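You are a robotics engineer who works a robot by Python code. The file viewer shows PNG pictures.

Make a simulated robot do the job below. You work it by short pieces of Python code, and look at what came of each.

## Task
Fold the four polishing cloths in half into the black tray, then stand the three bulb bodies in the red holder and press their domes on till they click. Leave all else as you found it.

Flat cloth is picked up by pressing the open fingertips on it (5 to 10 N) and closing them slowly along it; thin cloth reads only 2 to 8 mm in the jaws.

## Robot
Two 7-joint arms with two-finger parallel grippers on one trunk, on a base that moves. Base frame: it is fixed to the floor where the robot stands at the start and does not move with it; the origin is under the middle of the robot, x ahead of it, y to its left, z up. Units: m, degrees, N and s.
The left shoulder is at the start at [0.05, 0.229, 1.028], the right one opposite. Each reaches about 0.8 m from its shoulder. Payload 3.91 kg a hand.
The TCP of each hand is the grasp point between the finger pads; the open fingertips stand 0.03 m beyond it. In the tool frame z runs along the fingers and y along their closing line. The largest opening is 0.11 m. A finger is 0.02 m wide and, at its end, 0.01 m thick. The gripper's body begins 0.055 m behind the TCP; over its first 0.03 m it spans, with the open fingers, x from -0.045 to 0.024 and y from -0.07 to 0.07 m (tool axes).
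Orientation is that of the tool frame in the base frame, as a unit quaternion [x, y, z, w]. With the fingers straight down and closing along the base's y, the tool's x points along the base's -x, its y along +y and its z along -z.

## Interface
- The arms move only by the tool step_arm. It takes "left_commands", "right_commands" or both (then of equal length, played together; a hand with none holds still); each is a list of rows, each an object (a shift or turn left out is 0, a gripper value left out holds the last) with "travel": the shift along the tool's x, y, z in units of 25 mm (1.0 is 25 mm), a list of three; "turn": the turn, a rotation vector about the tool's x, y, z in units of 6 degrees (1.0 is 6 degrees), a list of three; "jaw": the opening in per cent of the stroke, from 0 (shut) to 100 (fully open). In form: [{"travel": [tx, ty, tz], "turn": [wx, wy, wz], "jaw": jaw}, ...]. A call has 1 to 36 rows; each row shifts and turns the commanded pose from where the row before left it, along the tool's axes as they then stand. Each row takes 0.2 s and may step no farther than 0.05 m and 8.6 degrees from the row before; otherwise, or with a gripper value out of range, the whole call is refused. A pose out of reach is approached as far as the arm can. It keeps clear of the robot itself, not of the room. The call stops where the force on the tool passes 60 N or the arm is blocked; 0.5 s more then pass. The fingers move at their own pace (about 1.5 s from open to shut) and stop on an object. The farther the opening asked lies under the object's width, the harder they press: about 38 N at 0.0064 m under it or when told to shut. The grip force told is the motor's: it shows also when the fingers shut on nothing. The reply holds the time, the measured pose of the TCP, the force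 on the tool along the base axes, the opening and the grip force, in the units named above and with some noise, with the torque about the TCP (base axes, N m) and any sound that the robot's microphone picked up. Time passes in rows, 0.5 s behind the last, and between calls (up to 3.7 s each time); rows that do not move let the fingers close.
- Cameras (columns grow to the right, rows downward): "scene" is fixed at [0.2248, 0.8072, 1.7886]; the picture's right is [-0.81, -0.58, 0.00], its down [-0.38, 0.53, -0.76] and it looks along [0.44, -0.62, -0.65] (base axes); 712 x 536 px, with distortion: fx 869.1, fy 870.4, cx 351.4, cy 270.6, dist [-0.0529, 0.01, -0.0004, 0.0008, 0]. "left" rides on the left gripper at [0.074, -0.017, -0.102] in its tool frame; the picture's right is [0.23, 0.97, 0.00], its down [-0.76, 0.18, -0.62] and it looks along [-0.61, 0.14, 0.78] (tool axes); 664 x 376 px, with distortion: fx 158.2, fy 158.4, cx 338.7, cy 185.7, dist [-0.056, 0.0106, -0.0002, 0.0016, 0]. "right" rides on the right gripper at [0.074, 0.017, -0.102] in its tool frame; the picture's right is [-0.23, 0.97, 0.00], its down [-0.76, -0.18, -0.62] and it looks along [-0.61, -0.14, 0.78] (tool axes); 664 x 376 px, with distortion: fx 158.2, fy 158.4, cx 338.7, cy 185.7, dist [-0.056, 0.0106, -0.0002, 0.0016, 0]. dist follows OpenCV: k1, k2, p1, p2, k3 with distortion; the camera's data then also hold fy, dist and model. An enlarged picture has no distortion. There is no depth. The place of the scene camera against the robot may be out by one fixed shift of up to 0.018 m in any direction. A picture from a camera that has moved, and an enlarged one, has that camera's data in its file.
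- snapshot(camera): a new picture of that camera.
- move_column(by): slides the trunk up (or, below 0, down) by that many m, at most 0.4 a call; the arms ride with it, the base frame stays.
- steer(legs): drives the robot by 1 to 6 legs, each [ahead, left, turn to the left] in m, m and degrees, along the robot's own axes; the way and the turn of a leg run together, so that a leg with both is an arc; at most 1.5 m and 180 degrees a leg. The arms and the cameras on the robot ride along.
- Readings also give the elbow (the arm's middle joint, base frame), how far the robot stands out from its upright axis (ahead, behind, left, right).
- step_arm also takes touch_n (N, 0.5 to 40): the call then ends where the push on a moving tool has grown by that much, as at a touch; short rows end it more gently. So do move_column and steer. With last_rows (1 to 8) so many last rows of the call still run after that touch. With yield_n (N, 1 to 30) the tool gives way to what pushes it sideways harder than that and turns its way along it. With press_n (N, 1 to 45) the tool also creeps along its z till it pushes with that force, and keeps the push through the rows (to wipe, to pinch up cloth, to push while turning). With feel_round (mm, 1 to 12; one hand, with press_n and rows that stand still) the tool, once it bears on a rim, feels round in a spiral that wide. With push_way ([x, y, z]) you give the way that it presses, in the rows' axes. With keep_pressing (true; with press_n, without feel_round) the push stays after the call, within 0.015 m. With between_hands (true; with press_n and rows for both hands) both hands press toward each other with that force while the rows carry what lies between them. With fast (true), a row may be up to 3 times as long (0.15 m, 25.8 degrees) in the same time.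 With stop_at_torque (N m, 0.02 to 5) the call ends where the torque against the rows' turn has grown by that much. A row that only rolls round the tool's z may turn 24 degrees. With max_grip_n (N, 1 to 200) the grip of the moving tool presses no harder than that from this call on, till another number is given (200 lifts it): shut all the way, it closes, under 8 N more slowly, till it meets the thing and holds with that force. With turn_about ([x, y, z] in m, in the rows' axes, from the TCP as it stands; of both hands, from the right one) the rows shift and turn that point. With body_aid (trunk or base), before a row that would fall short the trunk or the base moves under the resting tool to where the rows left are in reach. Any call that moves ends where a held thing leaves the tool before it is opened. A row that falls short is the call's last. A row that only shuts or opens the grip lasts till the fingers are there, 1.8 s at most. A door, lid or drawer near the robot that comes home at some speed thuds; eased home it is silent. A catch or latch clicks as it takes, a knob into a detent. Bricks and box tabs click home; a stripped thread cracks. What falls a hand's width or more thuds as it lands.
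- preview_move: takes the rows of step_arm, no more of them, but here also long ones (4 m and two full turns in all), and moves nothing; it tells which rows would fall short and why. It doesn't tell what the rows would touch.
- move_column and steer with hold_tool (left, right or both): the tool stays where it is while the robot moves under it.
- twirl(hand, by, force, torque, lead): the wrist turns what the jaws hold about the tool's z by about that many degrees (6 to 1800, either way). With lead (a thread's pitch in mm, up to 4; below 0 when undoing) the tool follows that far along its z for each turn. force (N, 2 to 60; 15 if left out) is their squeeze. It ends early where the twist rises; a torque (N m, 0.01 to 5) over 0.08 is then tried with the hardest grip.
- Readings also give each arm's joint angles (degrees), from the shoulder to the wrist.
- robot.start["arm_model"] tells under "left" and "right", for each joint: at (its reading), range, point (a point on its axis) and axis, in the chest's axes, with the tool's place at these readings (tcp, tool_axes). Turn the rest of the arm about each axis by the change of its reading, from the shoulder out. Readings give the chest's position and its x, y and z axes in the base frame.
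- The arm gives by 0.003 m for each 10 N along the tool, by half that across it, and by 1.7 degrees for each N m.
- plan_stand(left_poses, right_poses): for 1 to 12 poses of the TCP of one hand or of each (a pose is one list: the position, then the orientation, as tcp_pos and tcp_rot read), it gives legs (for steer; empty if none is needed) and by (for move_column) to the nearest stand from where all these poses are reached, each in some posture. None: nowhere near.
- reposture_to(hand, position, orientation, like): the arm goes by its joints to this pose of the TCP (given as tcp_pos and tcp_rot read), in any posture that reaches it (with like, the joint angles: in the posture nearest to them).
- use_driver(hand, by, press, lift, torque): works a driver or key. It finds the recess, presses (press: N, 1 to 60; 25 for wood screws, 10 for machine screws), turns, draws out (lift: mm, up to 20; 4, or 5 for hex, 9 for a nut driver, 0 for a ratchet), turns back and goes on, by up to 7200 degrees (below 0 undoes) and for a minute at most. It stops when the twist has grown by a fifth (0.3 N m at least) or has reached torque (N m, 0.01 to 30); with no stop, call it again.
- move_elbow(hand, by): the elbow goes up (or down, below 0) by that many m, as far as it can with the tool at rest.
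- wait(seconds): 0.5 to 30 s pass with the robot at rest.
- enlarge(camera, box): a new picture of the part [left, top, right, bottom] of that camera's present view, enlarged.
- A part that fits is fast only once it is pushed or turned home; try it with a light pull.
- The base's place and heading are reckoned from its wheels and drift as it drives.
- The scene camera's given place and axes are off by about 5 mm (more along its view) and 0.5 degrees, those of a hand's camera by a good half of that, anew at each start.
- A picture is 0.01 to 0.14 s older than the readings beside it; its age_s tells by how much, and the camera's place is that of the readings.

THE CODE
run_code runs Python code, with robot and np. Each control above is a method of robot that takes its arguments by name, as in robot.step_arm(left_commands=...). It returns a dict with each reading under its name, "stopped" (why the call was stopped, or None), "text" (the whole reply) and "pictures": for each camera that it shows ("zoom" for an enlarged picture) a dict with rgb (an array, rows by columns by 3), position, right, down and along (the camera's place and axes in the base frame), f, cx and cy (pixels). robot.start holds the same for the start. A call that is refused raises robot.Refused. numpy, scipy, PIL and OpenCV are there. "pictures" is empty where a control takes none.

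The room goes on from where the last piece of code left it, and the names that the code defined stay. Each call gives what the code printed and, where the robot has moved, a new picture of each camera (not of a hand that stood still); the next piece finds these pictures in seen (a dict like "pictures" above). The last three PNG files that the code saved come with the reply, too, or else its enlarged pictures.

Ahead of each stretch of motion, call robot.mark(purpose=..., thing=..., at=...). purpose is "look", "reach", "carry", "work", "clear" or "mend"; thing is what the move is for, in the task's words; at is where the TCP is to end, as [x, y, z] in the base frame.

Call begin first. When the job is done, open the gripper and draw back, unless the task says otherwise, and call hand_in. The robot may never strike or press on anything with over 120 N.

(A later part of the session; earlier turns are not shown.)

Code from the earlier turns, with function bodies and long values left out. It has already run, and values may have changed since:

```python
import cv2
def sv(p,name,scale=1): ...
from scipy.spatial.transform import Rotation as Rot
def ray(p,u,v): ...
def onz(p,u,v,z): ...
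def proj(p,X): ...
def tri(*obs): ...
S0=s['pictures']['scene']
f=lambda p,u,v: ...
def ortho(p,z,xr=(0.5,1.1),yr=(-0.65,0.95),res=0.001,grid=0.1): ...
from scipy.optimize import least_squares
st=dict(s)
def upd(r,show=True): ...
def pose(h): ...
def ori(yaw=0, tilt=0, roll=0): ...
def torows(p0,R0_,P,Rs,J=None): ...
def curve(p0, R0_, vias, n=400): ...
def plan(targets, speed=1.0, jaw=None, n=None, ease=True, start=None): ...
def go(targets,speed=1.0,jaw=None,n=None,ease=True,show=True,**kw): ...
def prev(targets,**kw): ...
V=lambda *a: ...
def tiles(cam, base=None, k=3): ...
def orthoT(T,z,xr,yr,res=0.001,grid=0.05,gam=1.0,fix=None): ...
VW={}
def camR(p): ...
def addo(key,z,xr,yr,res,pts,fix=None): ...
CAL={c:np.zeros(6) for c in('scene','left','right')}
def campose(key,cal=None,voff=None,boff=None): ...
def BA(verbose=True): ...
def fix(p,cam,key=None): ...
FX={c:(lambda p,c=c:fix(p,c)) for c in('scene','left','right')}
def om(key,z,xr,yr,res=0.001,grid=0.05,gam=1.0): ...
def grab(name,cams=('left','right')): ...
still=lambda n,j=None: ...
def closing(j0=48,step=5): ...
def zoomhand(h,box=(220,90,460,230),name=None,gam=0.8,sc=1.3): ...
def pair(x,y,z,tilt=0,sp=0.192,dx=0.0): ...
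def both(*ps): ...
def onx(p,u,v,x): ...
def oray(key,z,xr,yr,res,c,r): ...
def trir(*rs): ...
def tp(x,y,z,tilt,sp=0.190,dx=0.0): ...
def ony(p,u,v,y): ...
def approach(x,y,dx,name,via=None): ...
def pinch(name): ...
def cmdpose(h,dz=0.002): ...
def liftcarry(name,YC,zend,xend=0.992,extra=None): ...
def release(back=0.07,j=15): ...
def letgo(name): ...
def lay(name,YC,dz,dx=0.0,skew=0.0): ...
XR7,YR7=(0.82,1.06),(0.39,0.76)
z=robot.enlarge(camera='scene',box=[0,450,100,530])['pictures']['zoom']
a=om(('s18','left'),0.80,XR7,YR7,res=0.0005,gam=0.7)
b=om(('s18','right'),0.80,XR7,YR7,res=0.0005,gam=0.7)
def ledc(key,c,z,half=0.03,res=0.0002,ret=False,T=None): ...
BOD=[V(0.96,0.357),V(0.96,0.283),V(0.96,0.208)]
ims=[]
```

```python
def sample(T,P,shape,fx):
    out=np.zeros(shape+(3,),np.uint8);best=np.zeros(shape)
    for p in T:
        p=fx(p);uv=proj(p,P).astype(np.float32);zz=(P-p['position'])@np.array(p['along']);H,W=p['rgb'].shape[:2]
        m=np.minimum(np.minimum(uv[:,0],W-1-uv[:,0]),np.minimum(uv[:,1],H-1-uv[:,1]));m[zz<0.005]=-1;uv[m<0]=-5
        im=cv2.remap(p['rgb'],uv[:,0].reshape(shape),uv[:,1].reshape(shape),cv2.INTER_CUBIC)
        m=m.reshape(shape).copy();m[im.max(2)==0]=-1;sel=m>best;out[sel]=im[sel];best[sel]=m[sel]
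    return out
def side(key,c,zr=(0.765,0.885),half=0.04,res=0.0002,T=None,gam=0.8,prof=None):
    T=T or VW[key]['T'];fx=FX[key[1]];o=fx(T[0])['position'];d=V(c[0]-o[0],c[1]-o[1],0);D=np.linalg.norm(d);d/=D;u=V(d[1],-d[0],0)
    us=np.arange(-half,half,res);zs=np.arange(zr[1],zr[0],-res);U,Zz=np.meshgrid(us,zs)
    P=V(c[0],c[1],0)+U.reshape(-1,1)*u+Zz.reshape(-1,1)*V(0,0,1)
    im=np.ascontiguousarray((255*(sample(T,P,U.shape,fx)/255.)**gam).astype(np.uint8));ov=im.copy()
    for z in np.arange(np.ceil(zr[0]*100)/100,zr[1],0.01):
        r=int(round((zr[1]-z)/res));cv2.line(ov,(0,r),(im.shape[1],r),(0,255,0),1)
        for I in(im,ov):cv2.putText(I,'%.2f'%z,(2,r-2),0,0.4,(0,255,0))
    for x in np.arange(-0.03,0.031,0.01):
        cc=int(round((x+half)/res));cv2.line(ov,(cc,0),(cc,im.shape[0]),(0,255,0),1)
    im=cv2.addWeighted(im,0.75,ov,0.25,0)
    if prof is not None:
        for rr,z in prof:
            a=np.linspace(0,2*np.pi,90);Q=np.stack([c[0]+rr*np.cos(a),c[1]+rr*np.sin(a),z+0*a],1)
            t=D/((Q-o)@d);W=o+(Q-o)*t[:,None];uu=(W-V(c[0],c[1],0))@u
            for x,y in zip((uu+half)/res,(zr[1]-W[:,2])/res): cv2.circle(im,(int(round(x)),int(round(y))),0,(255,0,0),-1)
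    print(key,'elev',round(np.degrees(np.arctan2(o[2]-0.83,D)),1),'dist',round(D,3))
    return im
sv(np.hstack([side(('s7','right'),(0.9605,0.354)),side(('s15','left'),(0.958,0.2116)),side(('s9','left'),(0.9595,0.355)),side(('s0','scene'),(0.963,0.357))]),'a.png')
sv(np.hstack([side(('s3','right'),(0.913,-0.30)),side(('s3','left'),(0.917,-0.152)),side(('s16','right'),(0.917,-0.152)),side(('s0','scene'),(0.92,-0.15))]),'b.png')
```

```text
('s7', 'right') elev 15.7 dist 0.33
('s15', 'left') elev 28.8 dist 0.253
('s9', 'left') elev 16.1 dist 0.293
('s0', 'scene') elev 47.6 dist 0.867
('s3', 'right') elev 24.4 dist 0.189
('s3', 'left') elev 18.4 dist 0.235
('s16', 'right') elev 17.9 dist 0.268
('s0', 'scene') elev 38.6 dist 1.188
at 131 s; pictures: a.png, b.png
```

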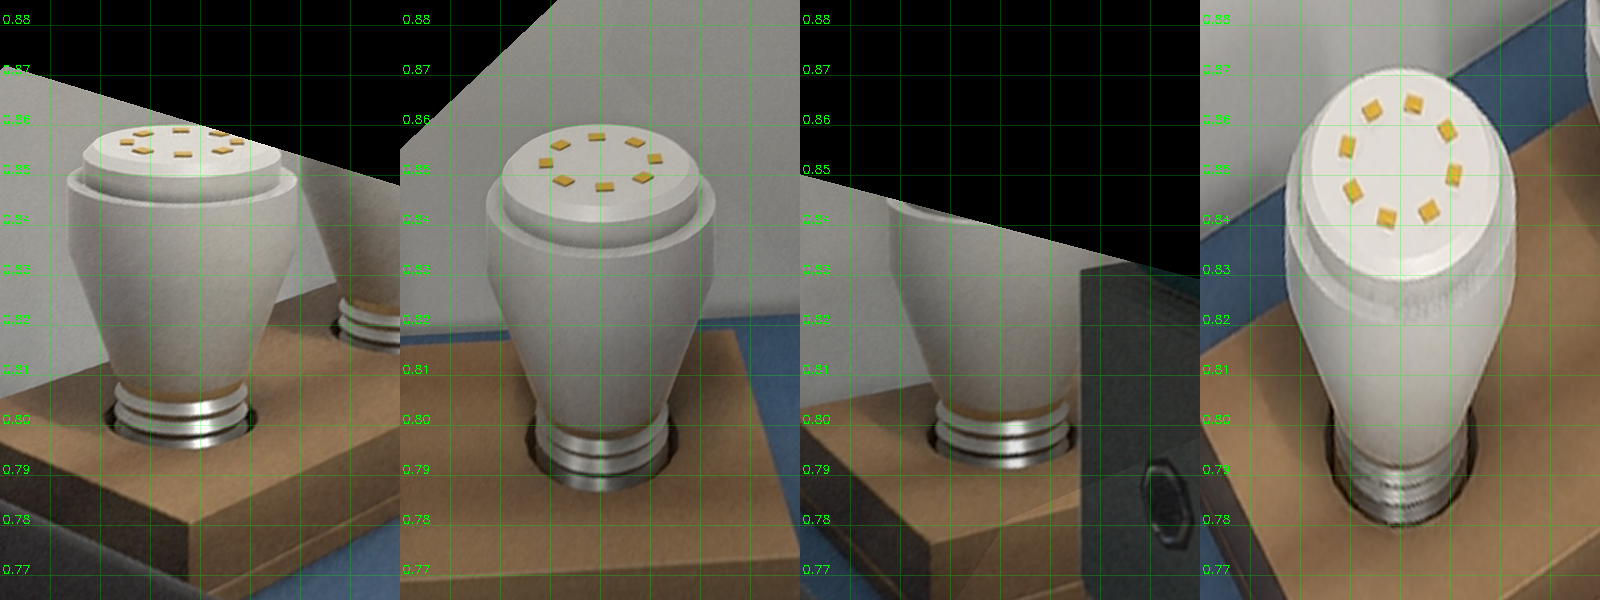

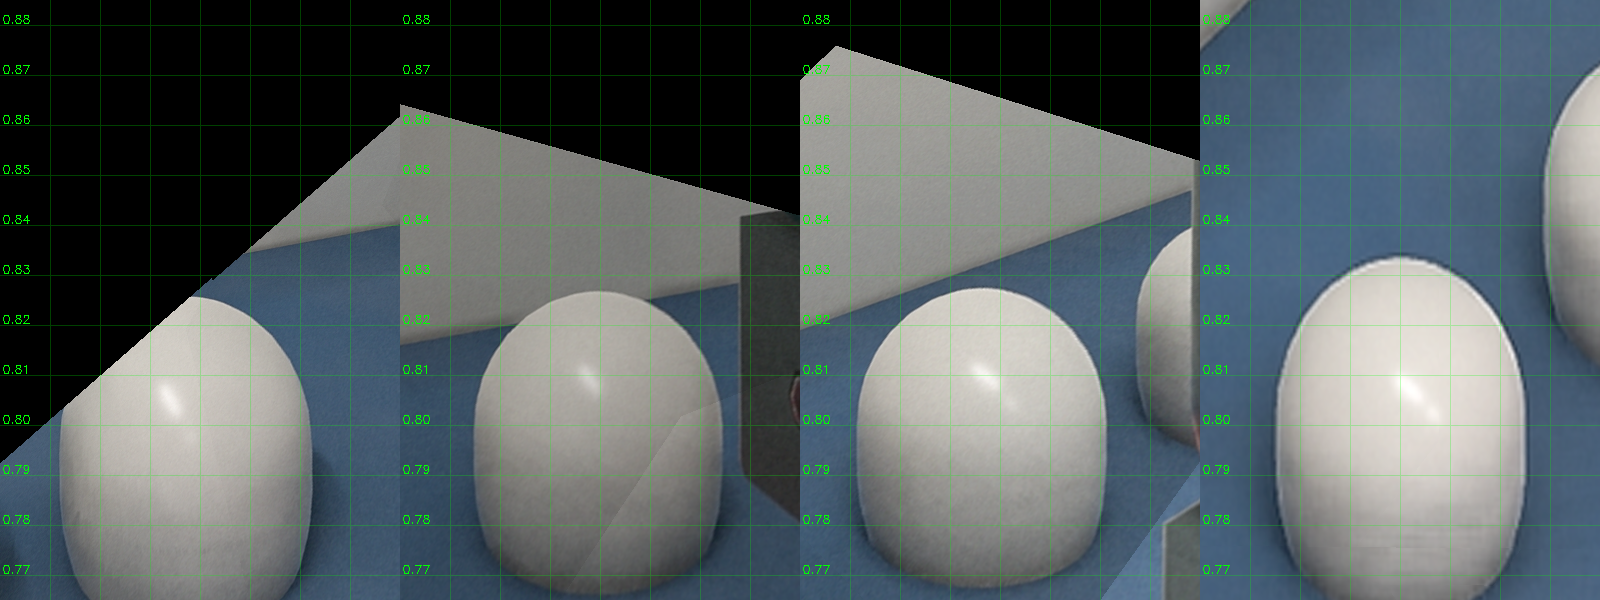

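```python
Sf=fix(S0,'scene')
def rb(u,v,b):
    o,d=ray(Sf,u,v);return o-V(b[0],b[1],0),d
print('133 label',trir(rb(605,330,(0.282,-0.0006)),rb(480,474,(0.3028,0.2585))))
print('cage',trir(rb(627,219,(0.282,-0.0006)),rb(478,361,(0.3028,0.2585)),rb(325,428,(0.3033,0.47))))
# side view of the trunk from the hand cameras, drawn on the plane y = base y
def elev(key,y,xr=(0.1,0.7),zr=(0.2,1.1),res=0.001):
    xs=np.arange(xr[0],xr[1],res);zs=np.arange(zr[1],zr[0],-res);X,Zz=np.meshgrid(xs,zs)
    P=np.stack([X.ravel(),np.full(X.size,y),Zz.ravel()],1);p=FX[key[1]](VW[key]['full'])
    uv=proj(p,P).astype(np.float32);D=P-p['position'];zz=D@p['along'];rr=np.hypot(D@p['right'],D@p['down'])/np.maximum(zz,1e-6);uv[(zz<0.01)|(rr>3.2)]=-9
    im=cv2.remap(p['rgb'],uv[:,0].reshape(X.shape),uv[:,1].reshape(X.shape),cv2.INTER_CUBIC);im=np.ascontiguousarray((255*(im/255.)**0.6).astype(np.uint8))
    for x in np.arange(0.2,0.7,0.1): c=int((x-xr[0])/res);cv2.line(im,(c,0),(c,im.shape[0]),(0,255,0));cv2.putText(im,'%.1f'%x,(c+2,12),0,0.45,(0,255,0))
    for z in np.arange(0.3,1.1,0.1): r=int((zr[1]-z)/res);cv2.line(im,(0,r),(im.shape[1],r),(0,255,0));cv2.putText(im,'%.1f'%z,(2,r-2),0,0.45,(0,255,0))
    return im
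sv(np.hstack([elev(('s7','left'),0.47),elev(('s17','left'),0.479),elev(('s8','left'),0.47)]),'a.png',0.8)
```

```text
133 label (array([0.1238, 0.0656, 1.0792]), [0.0004, 0.0004])
cage (array([0.1653, 0.0173, 1.2116]), [0.0249, 0.0277, 0.0477])
at 131 s; pictures: a.png
```

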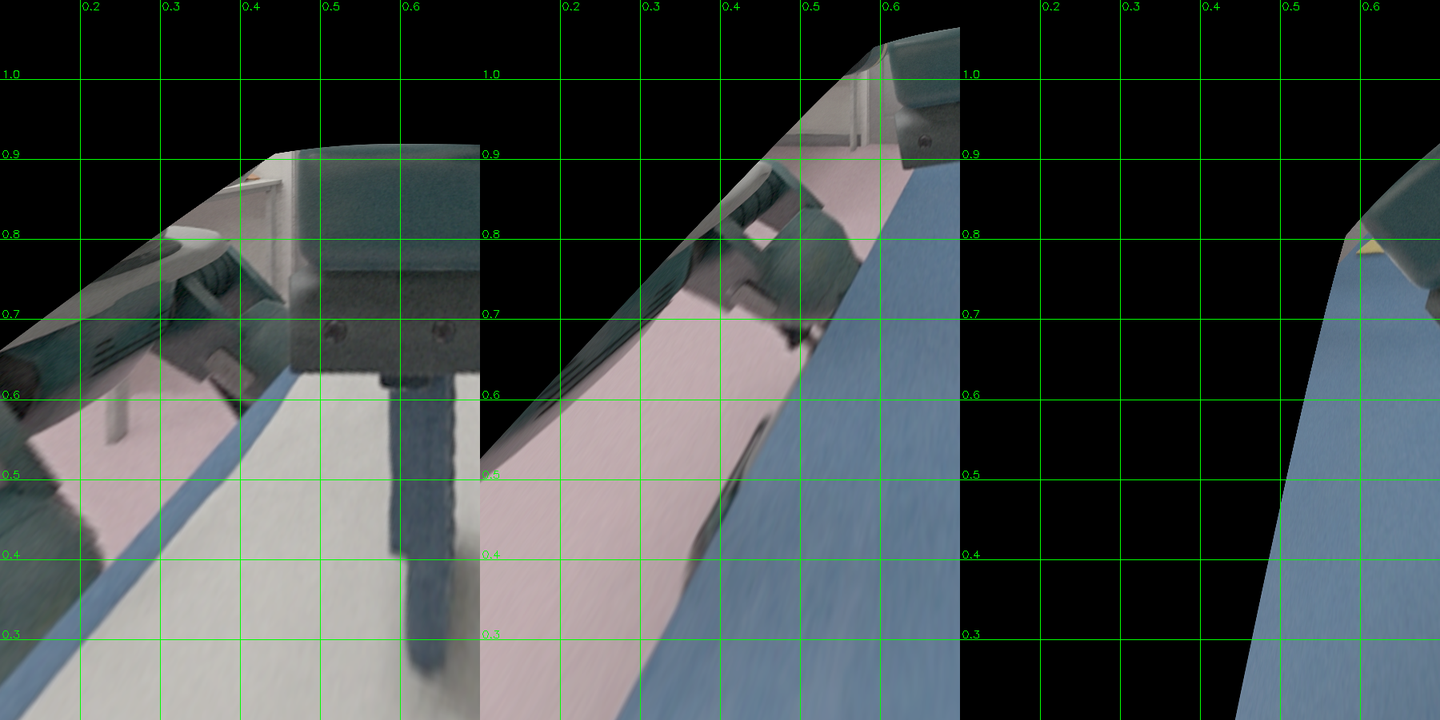

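```python
ims=[]
for key in [('s4','left'),('s4','right'),('s17','left'),('s17','right')]:
    im=VW[key]['full']['rgb'][:260,:270];im=(255*(im/255.)**0.55).astype(np.uint8);ims.append(cv2.resize(im,None,fx=2.5,fy=2.5,interpolation=cv2.INTER_CUBIC))
sv(np.vstack([np.hstack(ims[:2]),np.hstack(ims[2:])]),'a.png')
```

```text
at 131 s; pictures: a.png
```

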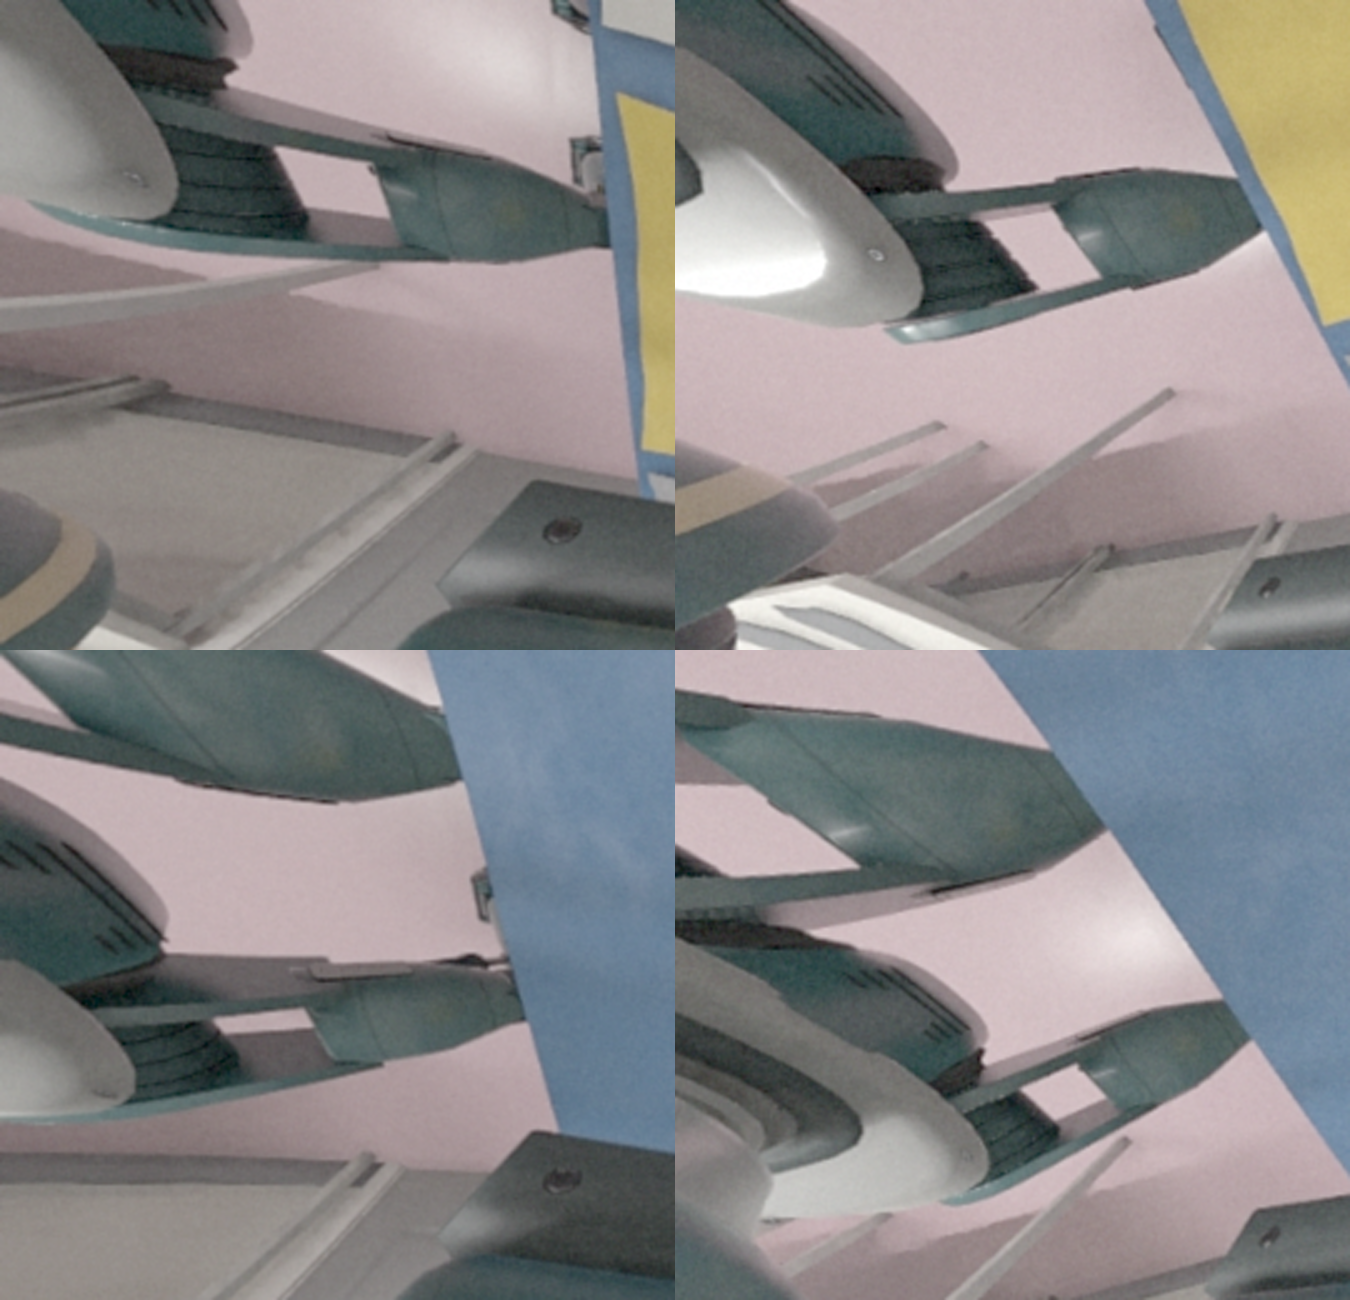

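```python
def rv(key,u,v,ox,oy):
    o,d=ray(FX[key[1]](VW[key]['full']),(u-ox)/2.5,(v-oy)/2.5);b={'s4':(0.3032,0.4703),'s17':(0.3035,0.479)}[key[0]];return o-V(*b,0),d
A,B,C,D=[(('s4','left'),0,0),(('s4','right'),675,0),(('s17','left'),0,650),(('s17','right'),675,650)]
q=lambda K,u,v:rv(K[0],u,v,K[1],K[2])
print('hip screw',trir(q(A,133,178),q(B,876,254),q(C,103,1092),q(D,966,1157)))
print('thigh top inner',trir(q(A,378,165),q(B,1054,207),q(C,305,1008),q(D,1076,1065)))
print('thigh top outer',trir(q(A,402,246),q(B,1102,281),q(C,335,1058),q(D,1122,1108)))
print('thigh seam inner',trir(q(A,566,185),q(B,1228,180),q(C,497,980),q(D,1210,1005)))
print('vent',trir(q(A,213,30),q(B,903,116),q(C,168,940),q(D,975,1035)))
b=V(0.37,0.05,0)
PL=[np.r_[p,R.as_quat()].tolist() for p,R in [(V(0.96,0.355,0.84),ori(0,20)),(V(0.96,0.211,0.84),ori(0,20)),(V(0.928,-0.044,0.84),ori(0,20)),(V(0.928,-0.044,0.90),ori(0,20))]]
PR=[np.r_[p,R.as_quat()].tolist() for p,R in [(V(0.915,-0.30,0.81),ori(-90)),(V(0.928,0.10,0.88),ori(-90)),(V(0.928,0.10,0.95),ori(-90))]]
print(robot.plan_stand(left_poses=PL,right_poses=PR)['text'])
```

```text
hip screw (array([-0.047 , -0.1245,  0.7465]), [0.004, 0.0032, 0.004, 0.0051])
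thigh top inner (array([-0.0184, -0.1066,  0.6146]), [0.0039, 0.0042, 0.0054, 0.0031])
thigh top outer (array([-0.0327, -0.1781,  0.6066]), [0.0038, 0.0004, 0.0037, 0.0079])
thigh seam inner (array([ 0.0861, -0.1152,  0.4756]), [0.0114, 0.008, 0.0047, 0.0045])
vent (array([-0.0456, -0.0388,  0.6485]), [0.0086, 0.0062, 0.0035, 0.008])
legs: None
by: None
at 131 s; pictures: scene
```

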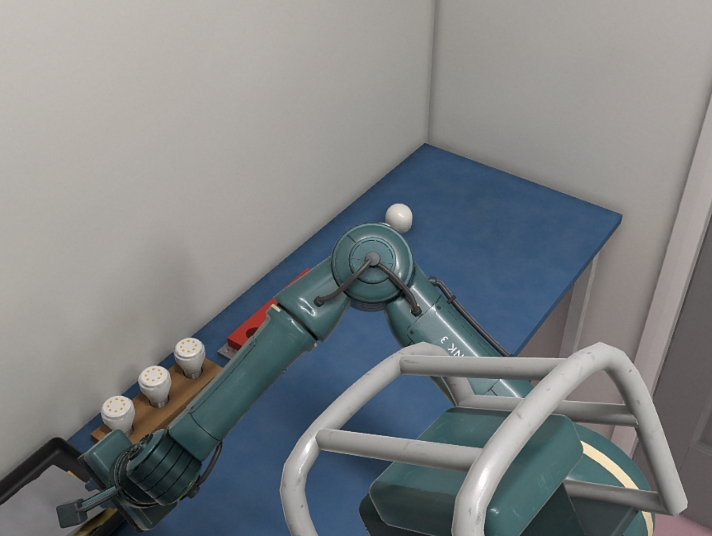

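```python
off=V(0.3036-0.39,0.4786-0.06,0)
W=lambda x,y,z:V(x,y,z)+off
prev({'left':[(W(0.90,0.211,0.94),ori(0,20)),(W(0.96,0.211,0.84),ori(0,20)),(W(0.928,-0.044,0.88),ori(0,20)),(W(0.928,-0.044,0.84),ori(0,20))],'right':[(W(0.87,-0.30,0.95),ori(-90))]*4},speed=1.1)
prev({'left':[(W(0.90,0.211,0.94),ori(0,20)),(W(0.96,0.355,0.90),ori(0,20)),(W(0.96,0.355,0.84),ori(0,20))],'right':[(W(0.87,-0.30,0.95),ori(-90))]*3})
prev({'left':[(W(0.80,0.38,0.95),ori(0,20))]*5,'right':[(W(0.87,-0.30,0.95),ori(-90)),(W(0.915,-0.30,0.81),ori(-90)),(W(0.928,-0.05,0.90),ori(-90)),(W(0.928,0.10,0.88),ori(-90)),(W(0.928,0.10,0.95),ori(-90))]},speed=1.15)
```

```text
31 rows: every row is in reach
24 rows: every row is in reach
Traceback (most recent call last):
  File "code59", line 6, in <module>
    prev({'left':[(W(0.80,0.38,0.95),ori(0,20))]*5,'right':[(W(0.87,-0.30,0.95),ori(-90)),(W(0.915,-0.30,0.81),ori(-90)),(W(0.928,-0.05,0.90),ori(-90)),(W(0.928,0.10,0.88),ori(-90)),(W(0.928,0.10,0.95),ori(-90))]},speed=1.15)
    ~~~~^^^^^^^^^^^^^^^^^^^^^^^^^^^^^^^^^^^^^^^^^^^^^^^^^^^^^^^^^^^^^^^^^^^^^^^^^^^^^^^^^^^^^^^^^^^^^^^^^^^^^^^^^^^^^^^^^^^^^^^^^^^^^^^^^^^^^^^^^^^^^^^^^^^^^^^^^^^^^^^^^^^^^^^^^^^^^^^^^^^^^^^^^^^^^^^^^^^^^^^^^^^^^^^^^^^^^^^^^
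  File "code7", line 60, in prev
    c=plan(targets,**kw);r=robot.preview_move(**c);print(len(list(c.values())[0]),'rows:',r['text']);return r
                           ~~~~~~~~~~~~~~~~~~^^^^^
Refused: the rows must be a list of 1 to 36 entries
at 131 s; pictures: scene
```

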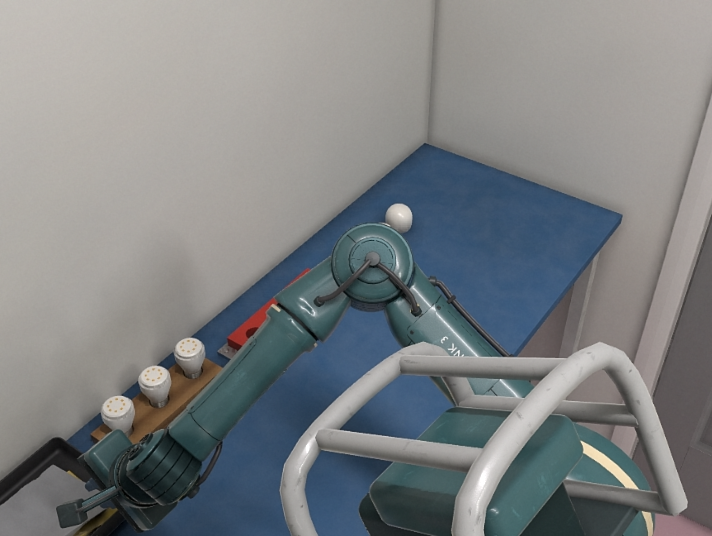

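```python
def prevl(T):
    c={h+'_commands':torows(*pose(h),[v[0] for v in vs],[v[1] for v in vs]) for h,vs in T.items()};print(robot.preview_move(**c)['text'])
prevl({'left':[(W(0.80,0.38,0.95),ori(0,20))]*5,'right':[(W(0.87,-0.30,0.95),ori(-90)),(W(0.915,-0.30,0.81),ori(-90)),(W(0.928,-0.05,0.90),ori(-90)),(W(0.928,0.10,0.88),ori(-90)),(W(0.928,0.10,0.95),ori(-90))]})
```

```text
every row is in reach
at 131 s; pictures: scene
```

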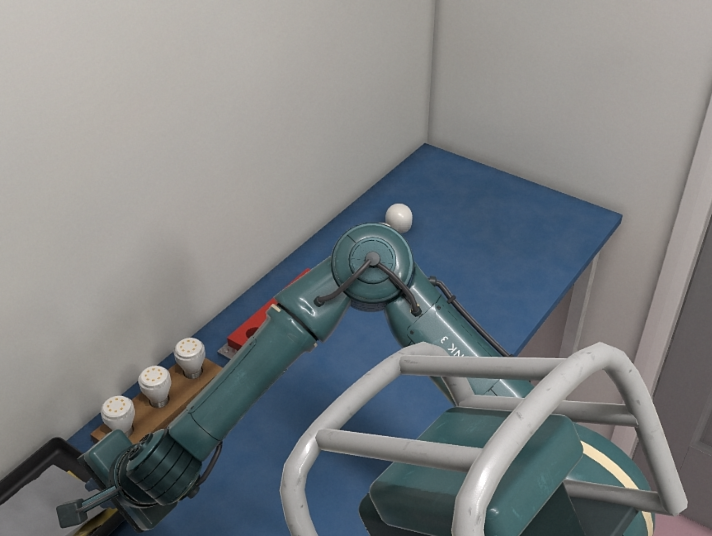

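```python
robot.mark(purpose='reach',thing='first bulb body',at=[0.9595,0.211,0.84])
r=go({'left':[(W(0.915,0.215,0.93),ori(0,20))],'right':[(W(0.885,-0.30,0.93),ori(-90))]},jaw={'left':53,'right':62})
assert r['stopped'] is None
r=upd(robot.steer(legs=[[0.087,-0.42,0]]));STAND=5
```

```text
t 134.9 stopped: None
  left [0.8289, 0.6338, 0.9295] [-0.001, 0.985, -0.001, 0.174] F [0.0, 0.0, -0.2] w 0.0585 g 0.1 q [87.6, 37.3, -72.3, 99.7, 73.1, -96.4, 58.9] el [0.6132, 0.88, 1.023]
  right [0.7986, 0.1191, 0.93] [0.707, 0.708, 0.0, 0.002] F [-0.5, 0.4, 0.2] w 0.0686 g 0.0 q [124.0, 54.5, -122.8, 86.3, -71.1, 87.3, -64.4] el [0.519, 0.007, 1.1268]
  | left joints allow a turn about the tool's z of: [230.0, -120.0]
  | right joints allow a turn about the tool's z of: [240.0, -110.0]
  | robot x, y, heading: [0.3032, 0.4726, -0.1]
  | stands out: [0.55, 0.3, 0.47, 0.54]
  | chest position: [0.3037, 0.4789, 1.0279]
t 139.2 stopped: None
  left [0.9141, 0.2139, 0.9297] [-0.001, 0.985, 0.0, 0.175] F [-0.2, 0.4, 0.1] w 0.0585 g 0.0 q [87.7, 37.2, -72.3, 99.7, 73.1, -96.4, 58.8] el [0.697, 0.459, 1.0229]
  right [0.8848, -0.3004, 0.9297] [0.705, 0.709, 0.001, 0.002] F [0.0, 0.2, 0.3] w 0.0686 g 0.0 q [124.0, 54.5, -122.8, 86.4, -71.0, 87.2, -64.4] el [0.606, -0.414, 1.127]
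  | robot x, y, heading: [0.39, 0.0581, -0.1]
  | stands out: [0.55, 0.3, 0.47, 0.54]
  | chest position: [0.3891, 0.0577, 1.0276]
at 139 s; pictures: scene, right, left
```

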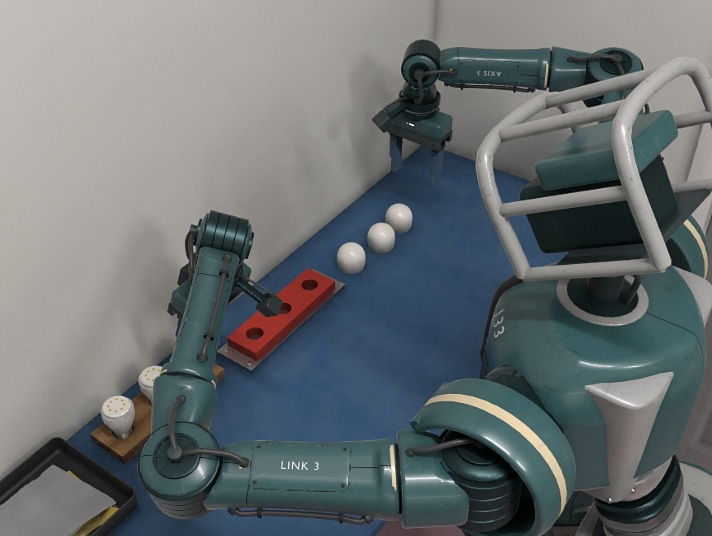

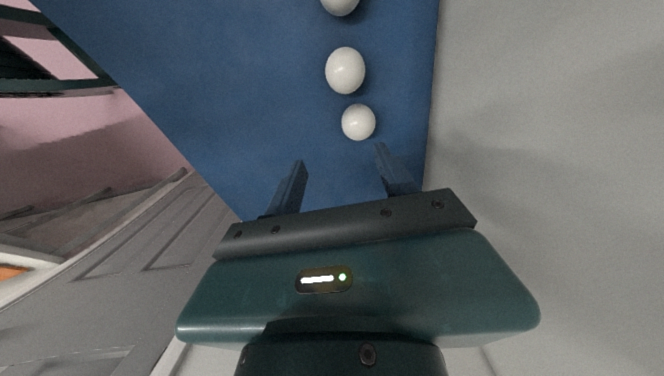

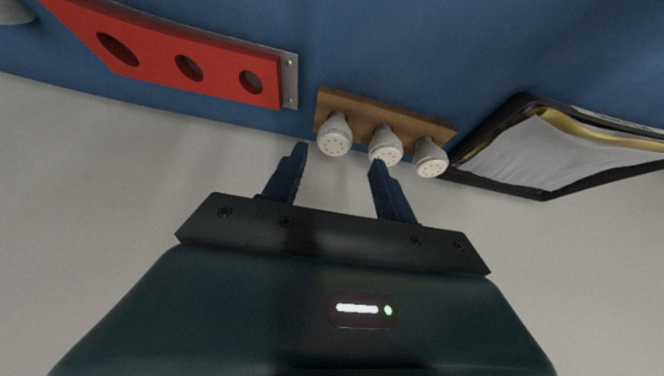

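```python
grab('s19')
def zoomat(cam,X,half=45):
    full=robot.snapshot(camera=cam)['pictures'][cam];u,v=proj(FX[cam](full),X);W_,H_=(712,536) if cam=='scene' else (664,376)
    hw=half*1.76 if cam!='scene' else half*1.33
    l=int(np.clip(u-hw,0,W_-2*hw));t=int(np.clip(v-half,0,H_-2*half))
    return robot.enlarge(camera=cam,box=[l,t,int(l+2*hw),int(t+2*half)])['pictures']['zoom']
def toolplane(h,T,zt,pr=None,xr=(-0.025,0.025),yr=(-0.05,0.05),res=0.0001,gam=0.55):
    p,R=pr or pose(h);xs=np.arange(xr[1],xr[0],-res);ys=np.arange(yr[0],yr[1],res);Y,X=np.meshgrid(ys,xs)
    P=p+R.apply(np.stack([X.ravel(),Y.ravel(),np.full(X.size,zt)],1))
    im=np.ascontiguousarray((255*(sample(T,P,X.shape,FX[h])/255.)**gam).astype(np.uint8));ov=im.copy()
    for x in np.arange(-0.05,0.051,0.01):
        r=int(round((xr[1]-x)/res));c=int(round((x-yr[0])/res));cv2.line(ov,(0,r),(im.shape[1],r),(0,255,0));cv2.line(ov,(c,0),(c,im.shape[0]),(0,255,0))
    return cv2.addWeighted(im,0.7,ov,0.3,0)
TZ={}
for h in('left','right'):
    p,R=pose(h);TZ[h]=[zoomat(h,p+R.apply([0,0,0.03]),38)]
sv(np.vstack([toolplane(h,TZ[h],0.03) for h in('left','right')]),'a.png')
print(st['left_width'],st['right_width'],CAL)
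```

```text
0.0585 0.0686 {'scene': array([-0.0006, -0.0001,  0.0058, -0.0066,  0.011 ,  0.0025]), 'left': array([-0.0008,  0.0017, -0.0052,  0.0004, -0.0003,  0.0036]), 'right': array([ 0.002 ,  0.0093,  0.0087, -0.002 ,  0.0009, -0.0081])}
at 139 s; pictures: a.png
```

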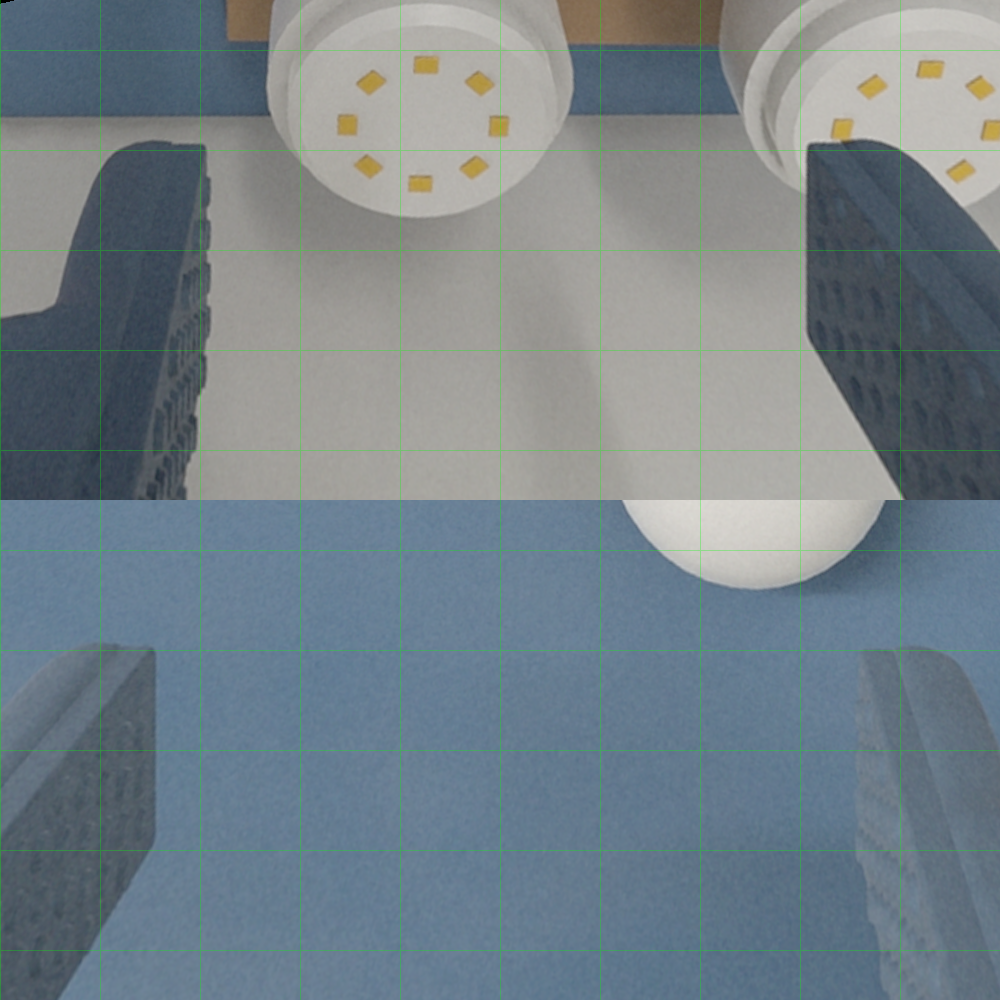

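```python
for h,d in(('left',V(-0.001,-0.0007,0)),('right',V(-0.0008,-0.0007,0))):
    p,R=pose(h);CAL[h]=CAL[h].copy();CAL[h][3:]+=camR(VW['s19',h]['full']).T@R.apply(d)
def led3(h,c,z0=0.8525,T=None):
    T=T or [zoomat(h,V(c[0],c[1],z0),36)]
    o=ledc((None,h),c,z0,T=T)
    return o
for c in[(0.9595,0.211),(0.9595,0.283),(0.9595,0.355)]: print(led3('left',c))
def holefit(h,c,z,T=None,res=0.0001,half=0.022,r0=0.014,arc=(0,360)):
    T=T or [zoomat(h,V(c[0],c[1],z),36)]
    xr=(c[0]-half,c[0]+half);yr=(c[1]-half,c[1]+half)
    im=orthoT(T,z,xr,yr,res,0,1.0,fix=FX[h]);g=cv2.GaussianBlur(im[...,0].astype(np.float32),(0,0),1.5)
    from scipy.ndimage import map_coordinates
    cc=np.array(c[:2],float);r=r0
    for it,w in enumerate((0.005,0.002,0.001)):
        P=[]
        for a in np.radians(np.arange(arc[0],arc[1],5)):
            rs=np.arange(r-w,r+w,res/2);X=cc[0]+rs*np.cos(a);Y=cc[1]+rs*np.sin(a)
            v=map_coordinates(g,[(xr[1]-X)/res,(yr[1]-Y)/res],order=1,mode='nearest');dv=np.gradient(v);i=dv.argmax()
            if dv[i]>0.4: P.append((X[i],Y[i]))
        P=np.array(P);f=least_squares(lambda x:np.linalg.norm(P-x[:2],axis=1)-x[2],[*cc,r],loss='cauchy',f_scale=0.0002);cc,r=f.x[:2],f.x[2]
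    im=np.ascontiguousarray((255*(im/255.)**0.7).astype(np.uint8));cv2.circle(im,(int((yr[1]-cc[1])/res),int((xr[1]-cc[0])/res)),int(r/res),(0,255,0),1)
    return f.x,len(P),im
ims=[]
for c in[(0.928,0.100),(0.928,0.028),(0.928,-0.044)]:
    x,n,im=holefit('left',c,0.803);print(x,n);ims.append(im)
sv(np.hstack(ims),'a.png')
sv(om(('s19','left'),0.777,(0.88,1.08),(-0.1,0.45),res=0.0004,grid=0.02,gam=0.7),'b.png')
```

```text
(array([0.958 , 0.2096, 0.011 ]), 8)
(array([0.9587, 0.2812, 0.0109]), 6)
(array([0.9593, 0.3525, 0.0109]), 8)
[0.9311 0.095  0.0144] 72
[0.9315 0.0224 0.0144] 72
[ 0.9319 -0.0503  0.0144] 72
at 139 s; pictures: a.png, b.png
```

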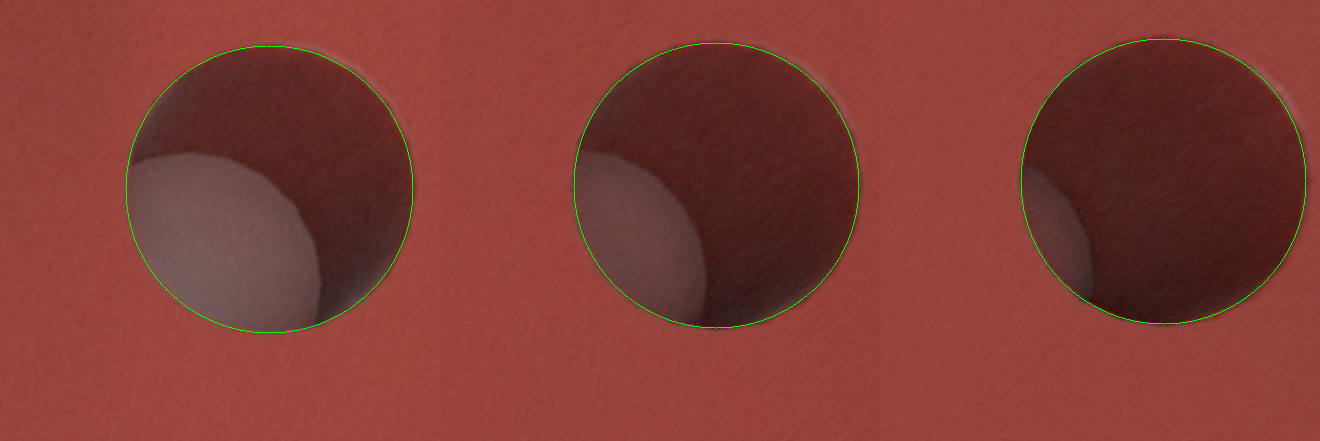

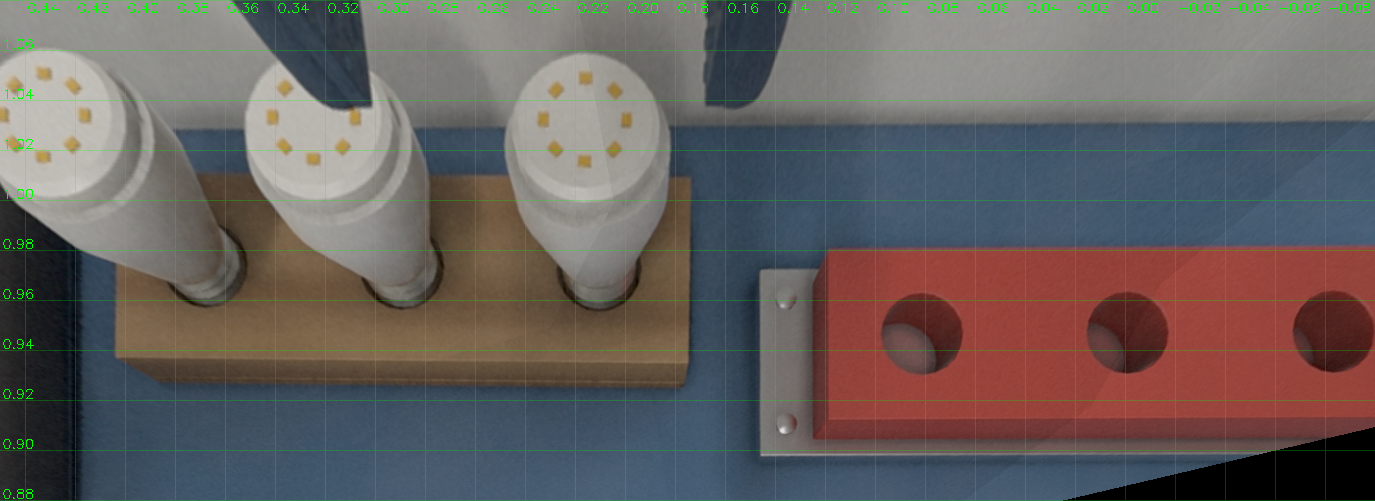

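```python
RB=ori(0,20);AX=RB.apply([0,0,1])
B3=V(0.9585,0.2096,0.838)
robot.mark(purpose='reach',thing='first bulb body',at=B3.tolist())
r=go({'left':[(B3-AX*0.06,RB),(B3,RB)]},speed=0.55)
def inhand(h='left',name='a.png',half=42):
    p,R=pose(h);z=zoomat(h,p+R.apply([0,0,0.01]),half);sv((255*(z['rgb']/255.)**0.7).astype(np.uint8),name,1.3);return z
z=inhand();print(led3('left',B3,0.852),pose('left')[0])
```

```text
t 141.0 stopped: None
  left [0.9581, 0.2091, 0.8376] [0.0, 0.985, 0.0, 0.175] F [-0.3, 0.0, -0.2] w 0.0585 g 0.1 q [79.0, 33.4, -76.4, 89.7, 64.4, -85.6, 54.2] el [0.7041, 0.4409, 0.981]
  right [0.8848, -0.3007, 0.9297] [0.705, 0.709, 0.001, 0.002] F [0.0, 0.3, 0.4] w 0.0686 g 0.0 q [124.0, 54.5, -122.8, 86.4, -71.0, 87.2, -64.4] el [0.606, -0.414, 1.127]
  | left joints allow a turn about the tool's z of: [230.0, -170.0]
  | robot x, y, heading: [0.39, 0.0579, -0.1]
  | stands out: [0.59, 0.3, 0.45, 0.54]
  | chest position: [0.3892, 0.0574, 1.0276]
None [0.9581 0.2091 0.8376]
at 141 s; pictures: scene, left, a.png
```

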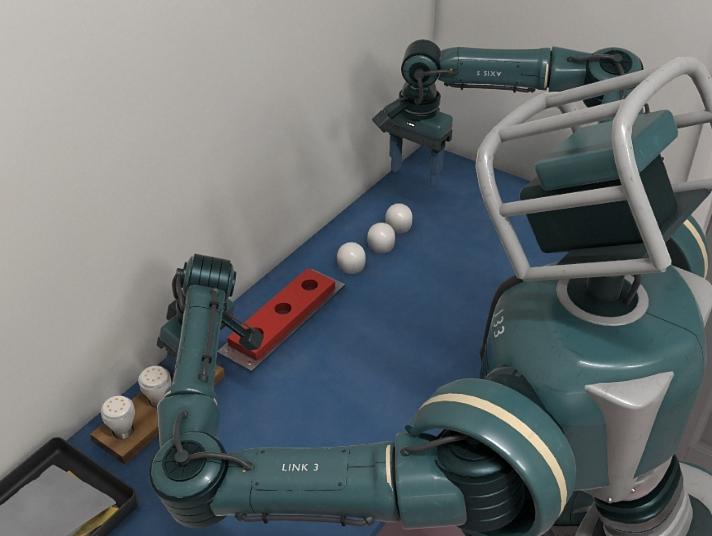

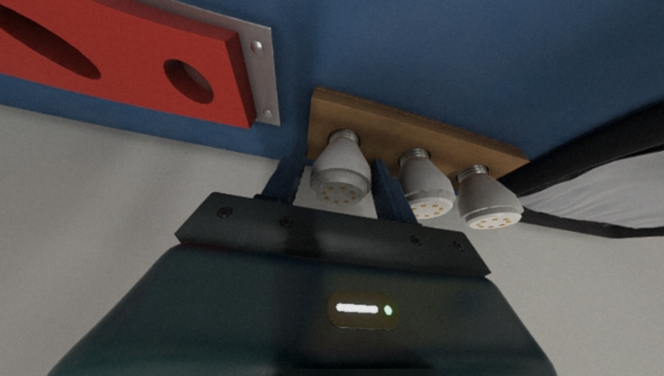

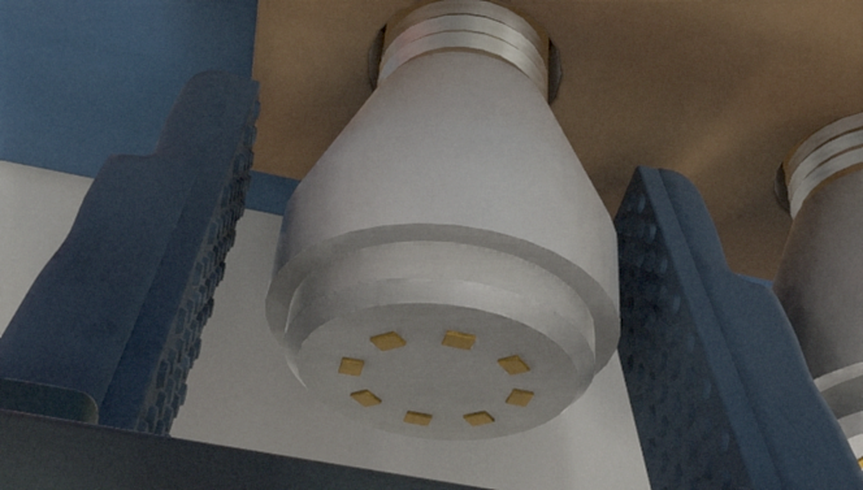

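```python
def ringpose(h,c,z=None,tilt=False,half=30):
    z=z or zoomat(h,c,half);p=FX[h](z)
    g=cv2.GaussianBlur(z['rgb'].astype(np.float32),(0,0),1.0);m=(g[...,0]-g[...,2])/(g.sum(2)/3+1)
    mask=((m>0.35)&(g[...,0]>25)).astype(np.uint8);n,lab,stt,cen=cv2.connectedComponentsWithStats(mask)
    uv=[cen[i] for i in range(1,n) if 25<stt[i,4]<2500];Q=np.array([onz(p,u,v,c[2]) for u,v in uv]);uv=np.array(uv)
    k=np.linalg.norm(Q[:,:2]-c[:2],axis=1)<0.02;uv,Q=uv[k],Q[k]
    cc=Q.mean(0);ang=np.arctan2(Q[:,1]-cc[1],Q[:,0]-cc[0]);a0=np.angle(np.exp(8j*ang).sum())/8;idx=np.round((ang-a0)/(np.pi/4))
    def f(x):
        a=x[3]+idx*np.pi/4;P=np.stack([0.011*np.cos(a),0.011*np.sin(a),0*a],1)
        if tilt: P=Rot.from_rotvec([x[4],x[5],0]).apply(P)
        return (proj(p,P+x[:3])-uv).ravel()
    s_=least_squares(f,[*cc,a0]+([0,0] if tilt else []),loss='soft_l1',f_scale=1.0,x_scale=[.001]*3+[.1]*(3 if tilt else 1))
    return s_.x[:3],(np.degrees(s_.x[4:]) if tilt else None),len(uv),round(float(np.std(s_.fun)),2)
print(ringpose('left',V(0.9585,0.2096,0.852)),ringpose('left',V(0.9585,0.2096,0.852),tilt=True))
print(ringpose('left',V(0.959,0.3525,0.852)))
```

```text
(array([0.958 , 0.2098, 0.8518]), None, 8, 0.31) (array([0.9581, 0.2098, 0.8518]), array([-0.3536, -0.2142]), 8, 0.1)
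(array([0.96  , 0.3538, 0.8511]), None, 8, 0.21)
at 141 s; pictures: 705_zoom.png, 707_zoom.png, 709_zoom.png
```

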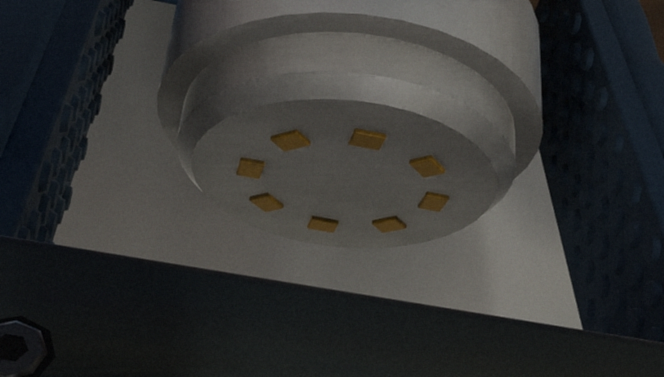

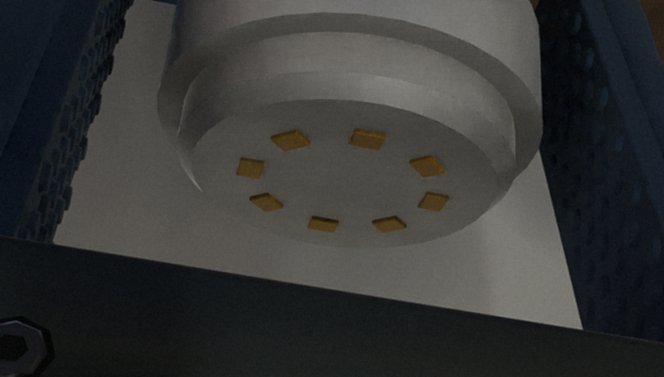

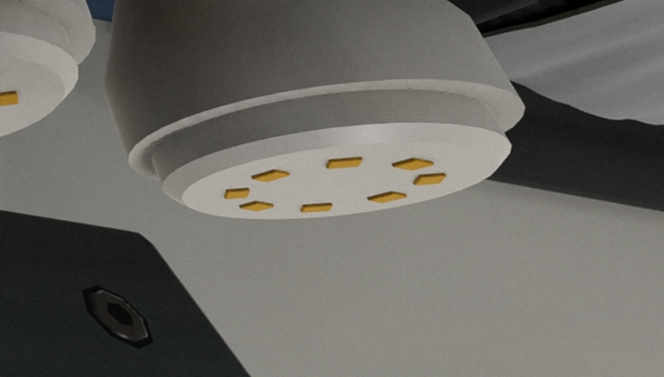

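```python
def gripclose(h,n):
    return upd(robot.step_arm(**{h+'_commands':still(2,0)},max_grip_n=n))
r=gripclose('left',20)
print(ringpose('left',V(0.958,0.2096,0.852),tilt=True))
assert 0.04<st['left_width']<0.05
H3=V(0.931,-0.0483,0);p=pose('left')[0]
def carrybody(H,name):
    p=pose('left')[0];e=V(H[0],H[1],p[2]+0.037)
    robot.mark(purpose='carry',thing=name,at=[H[0],H[1],p[2]+0.005])
    return go({'left':[(p+V(0,0,0.018),RB),(p+V(-0.003,-0.012,0.040),RB),(V(0.5*(p[0]+H[0])-0.005,0.5*(p[1]+H[1]),p[2]+0.05),RB),(e+V(0,0.02,0.004),RB),(e,RB)]},speed=0.65)
r=carrybody(H3,'first bulb body')
p=pose('left')[0];print(ringpose('left',p+V(0,0,0.0142),tilt=True),p)
z=zoomat('left',p+V(0,0,-0.045),45);sv((255*(z['rgb']/255.)**0.7).astype(np.uint8),'a.png',1.5)
```

```text
t 142.3 stopped: None
  left [0.9581, 0.209, 0.8376] [0.0, 0.985, 0.0, 0.175] F [-0.3, -0.1, -0.2] w 0.045 g 18.9 q [79.0, 33.3, -76.4, 89.7, 64.4, -85.5, 54.2] el [0.7041, 0.4409, 0.981]
  right [0.8848, -0.3007, 0.9296] [0.705, 0.709, 0.001, 0.002] F [0.1, 0.3, 0.3] w 0.0686 g 0.2 q [124.0, 54.5, -122.8, 86.4, -71.0, 87.2, -64.4] el [0.606, -0.414, 1.127]
  | left joints allow a turn about the tool's z of: [230.0, -170.0]
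  | robot x, y, heading: [0.39, 0.0579, -0.1]
  | stands out: [0.59, 0.3, 0.45, 0.54]
  | chest position: [0.3891, 0.0573, 1.0276]
(array([0.9581, 0.2091, 0.8518]), array([ 0.0462, -0.3036]), 8, 0.1)
t 145.5 stopped: None
  left [0.9311, -0.0487, 0.8756] [0.0, 0.984, 0.0, 0.175] F [-0.3, 0.0, -0.2] w 0.045 g 18.8 q [86.8, -8.2, -79.6, 62.2, 63.2, -90.7, 68.0] el [0.743, 0.2231, 1.0141]
  right [0.8849, -0.3007, 0.9297] [0.705, 0.709, 0.001, 0.002] F [-0.3, 0.0, 0.0] w 0.0686 g 0.1 q [124.0, 54.5, -122.8, 86.3, -71.0, 87.3, -64.4] el [0.606, -0.414, 1.127]
  | left joints allow a turn about the tool's z of: [240.0, -110.0]
  | robot x, y, heading: [0.39, 0.0579, -0.1]
  | stands out: [0.57, 0.3, 0.3, 0.54]
  | chest position: [0.3891, 0.0573, 1.0273]
(array([ 0.9309, -0.0489,  0.8894]), array([ 0.1078, -0.4932]), 8, 0.17) [ 0.9311 -0.0487  0.8756]
at 146 s; pictures: scene, left, a.png
```

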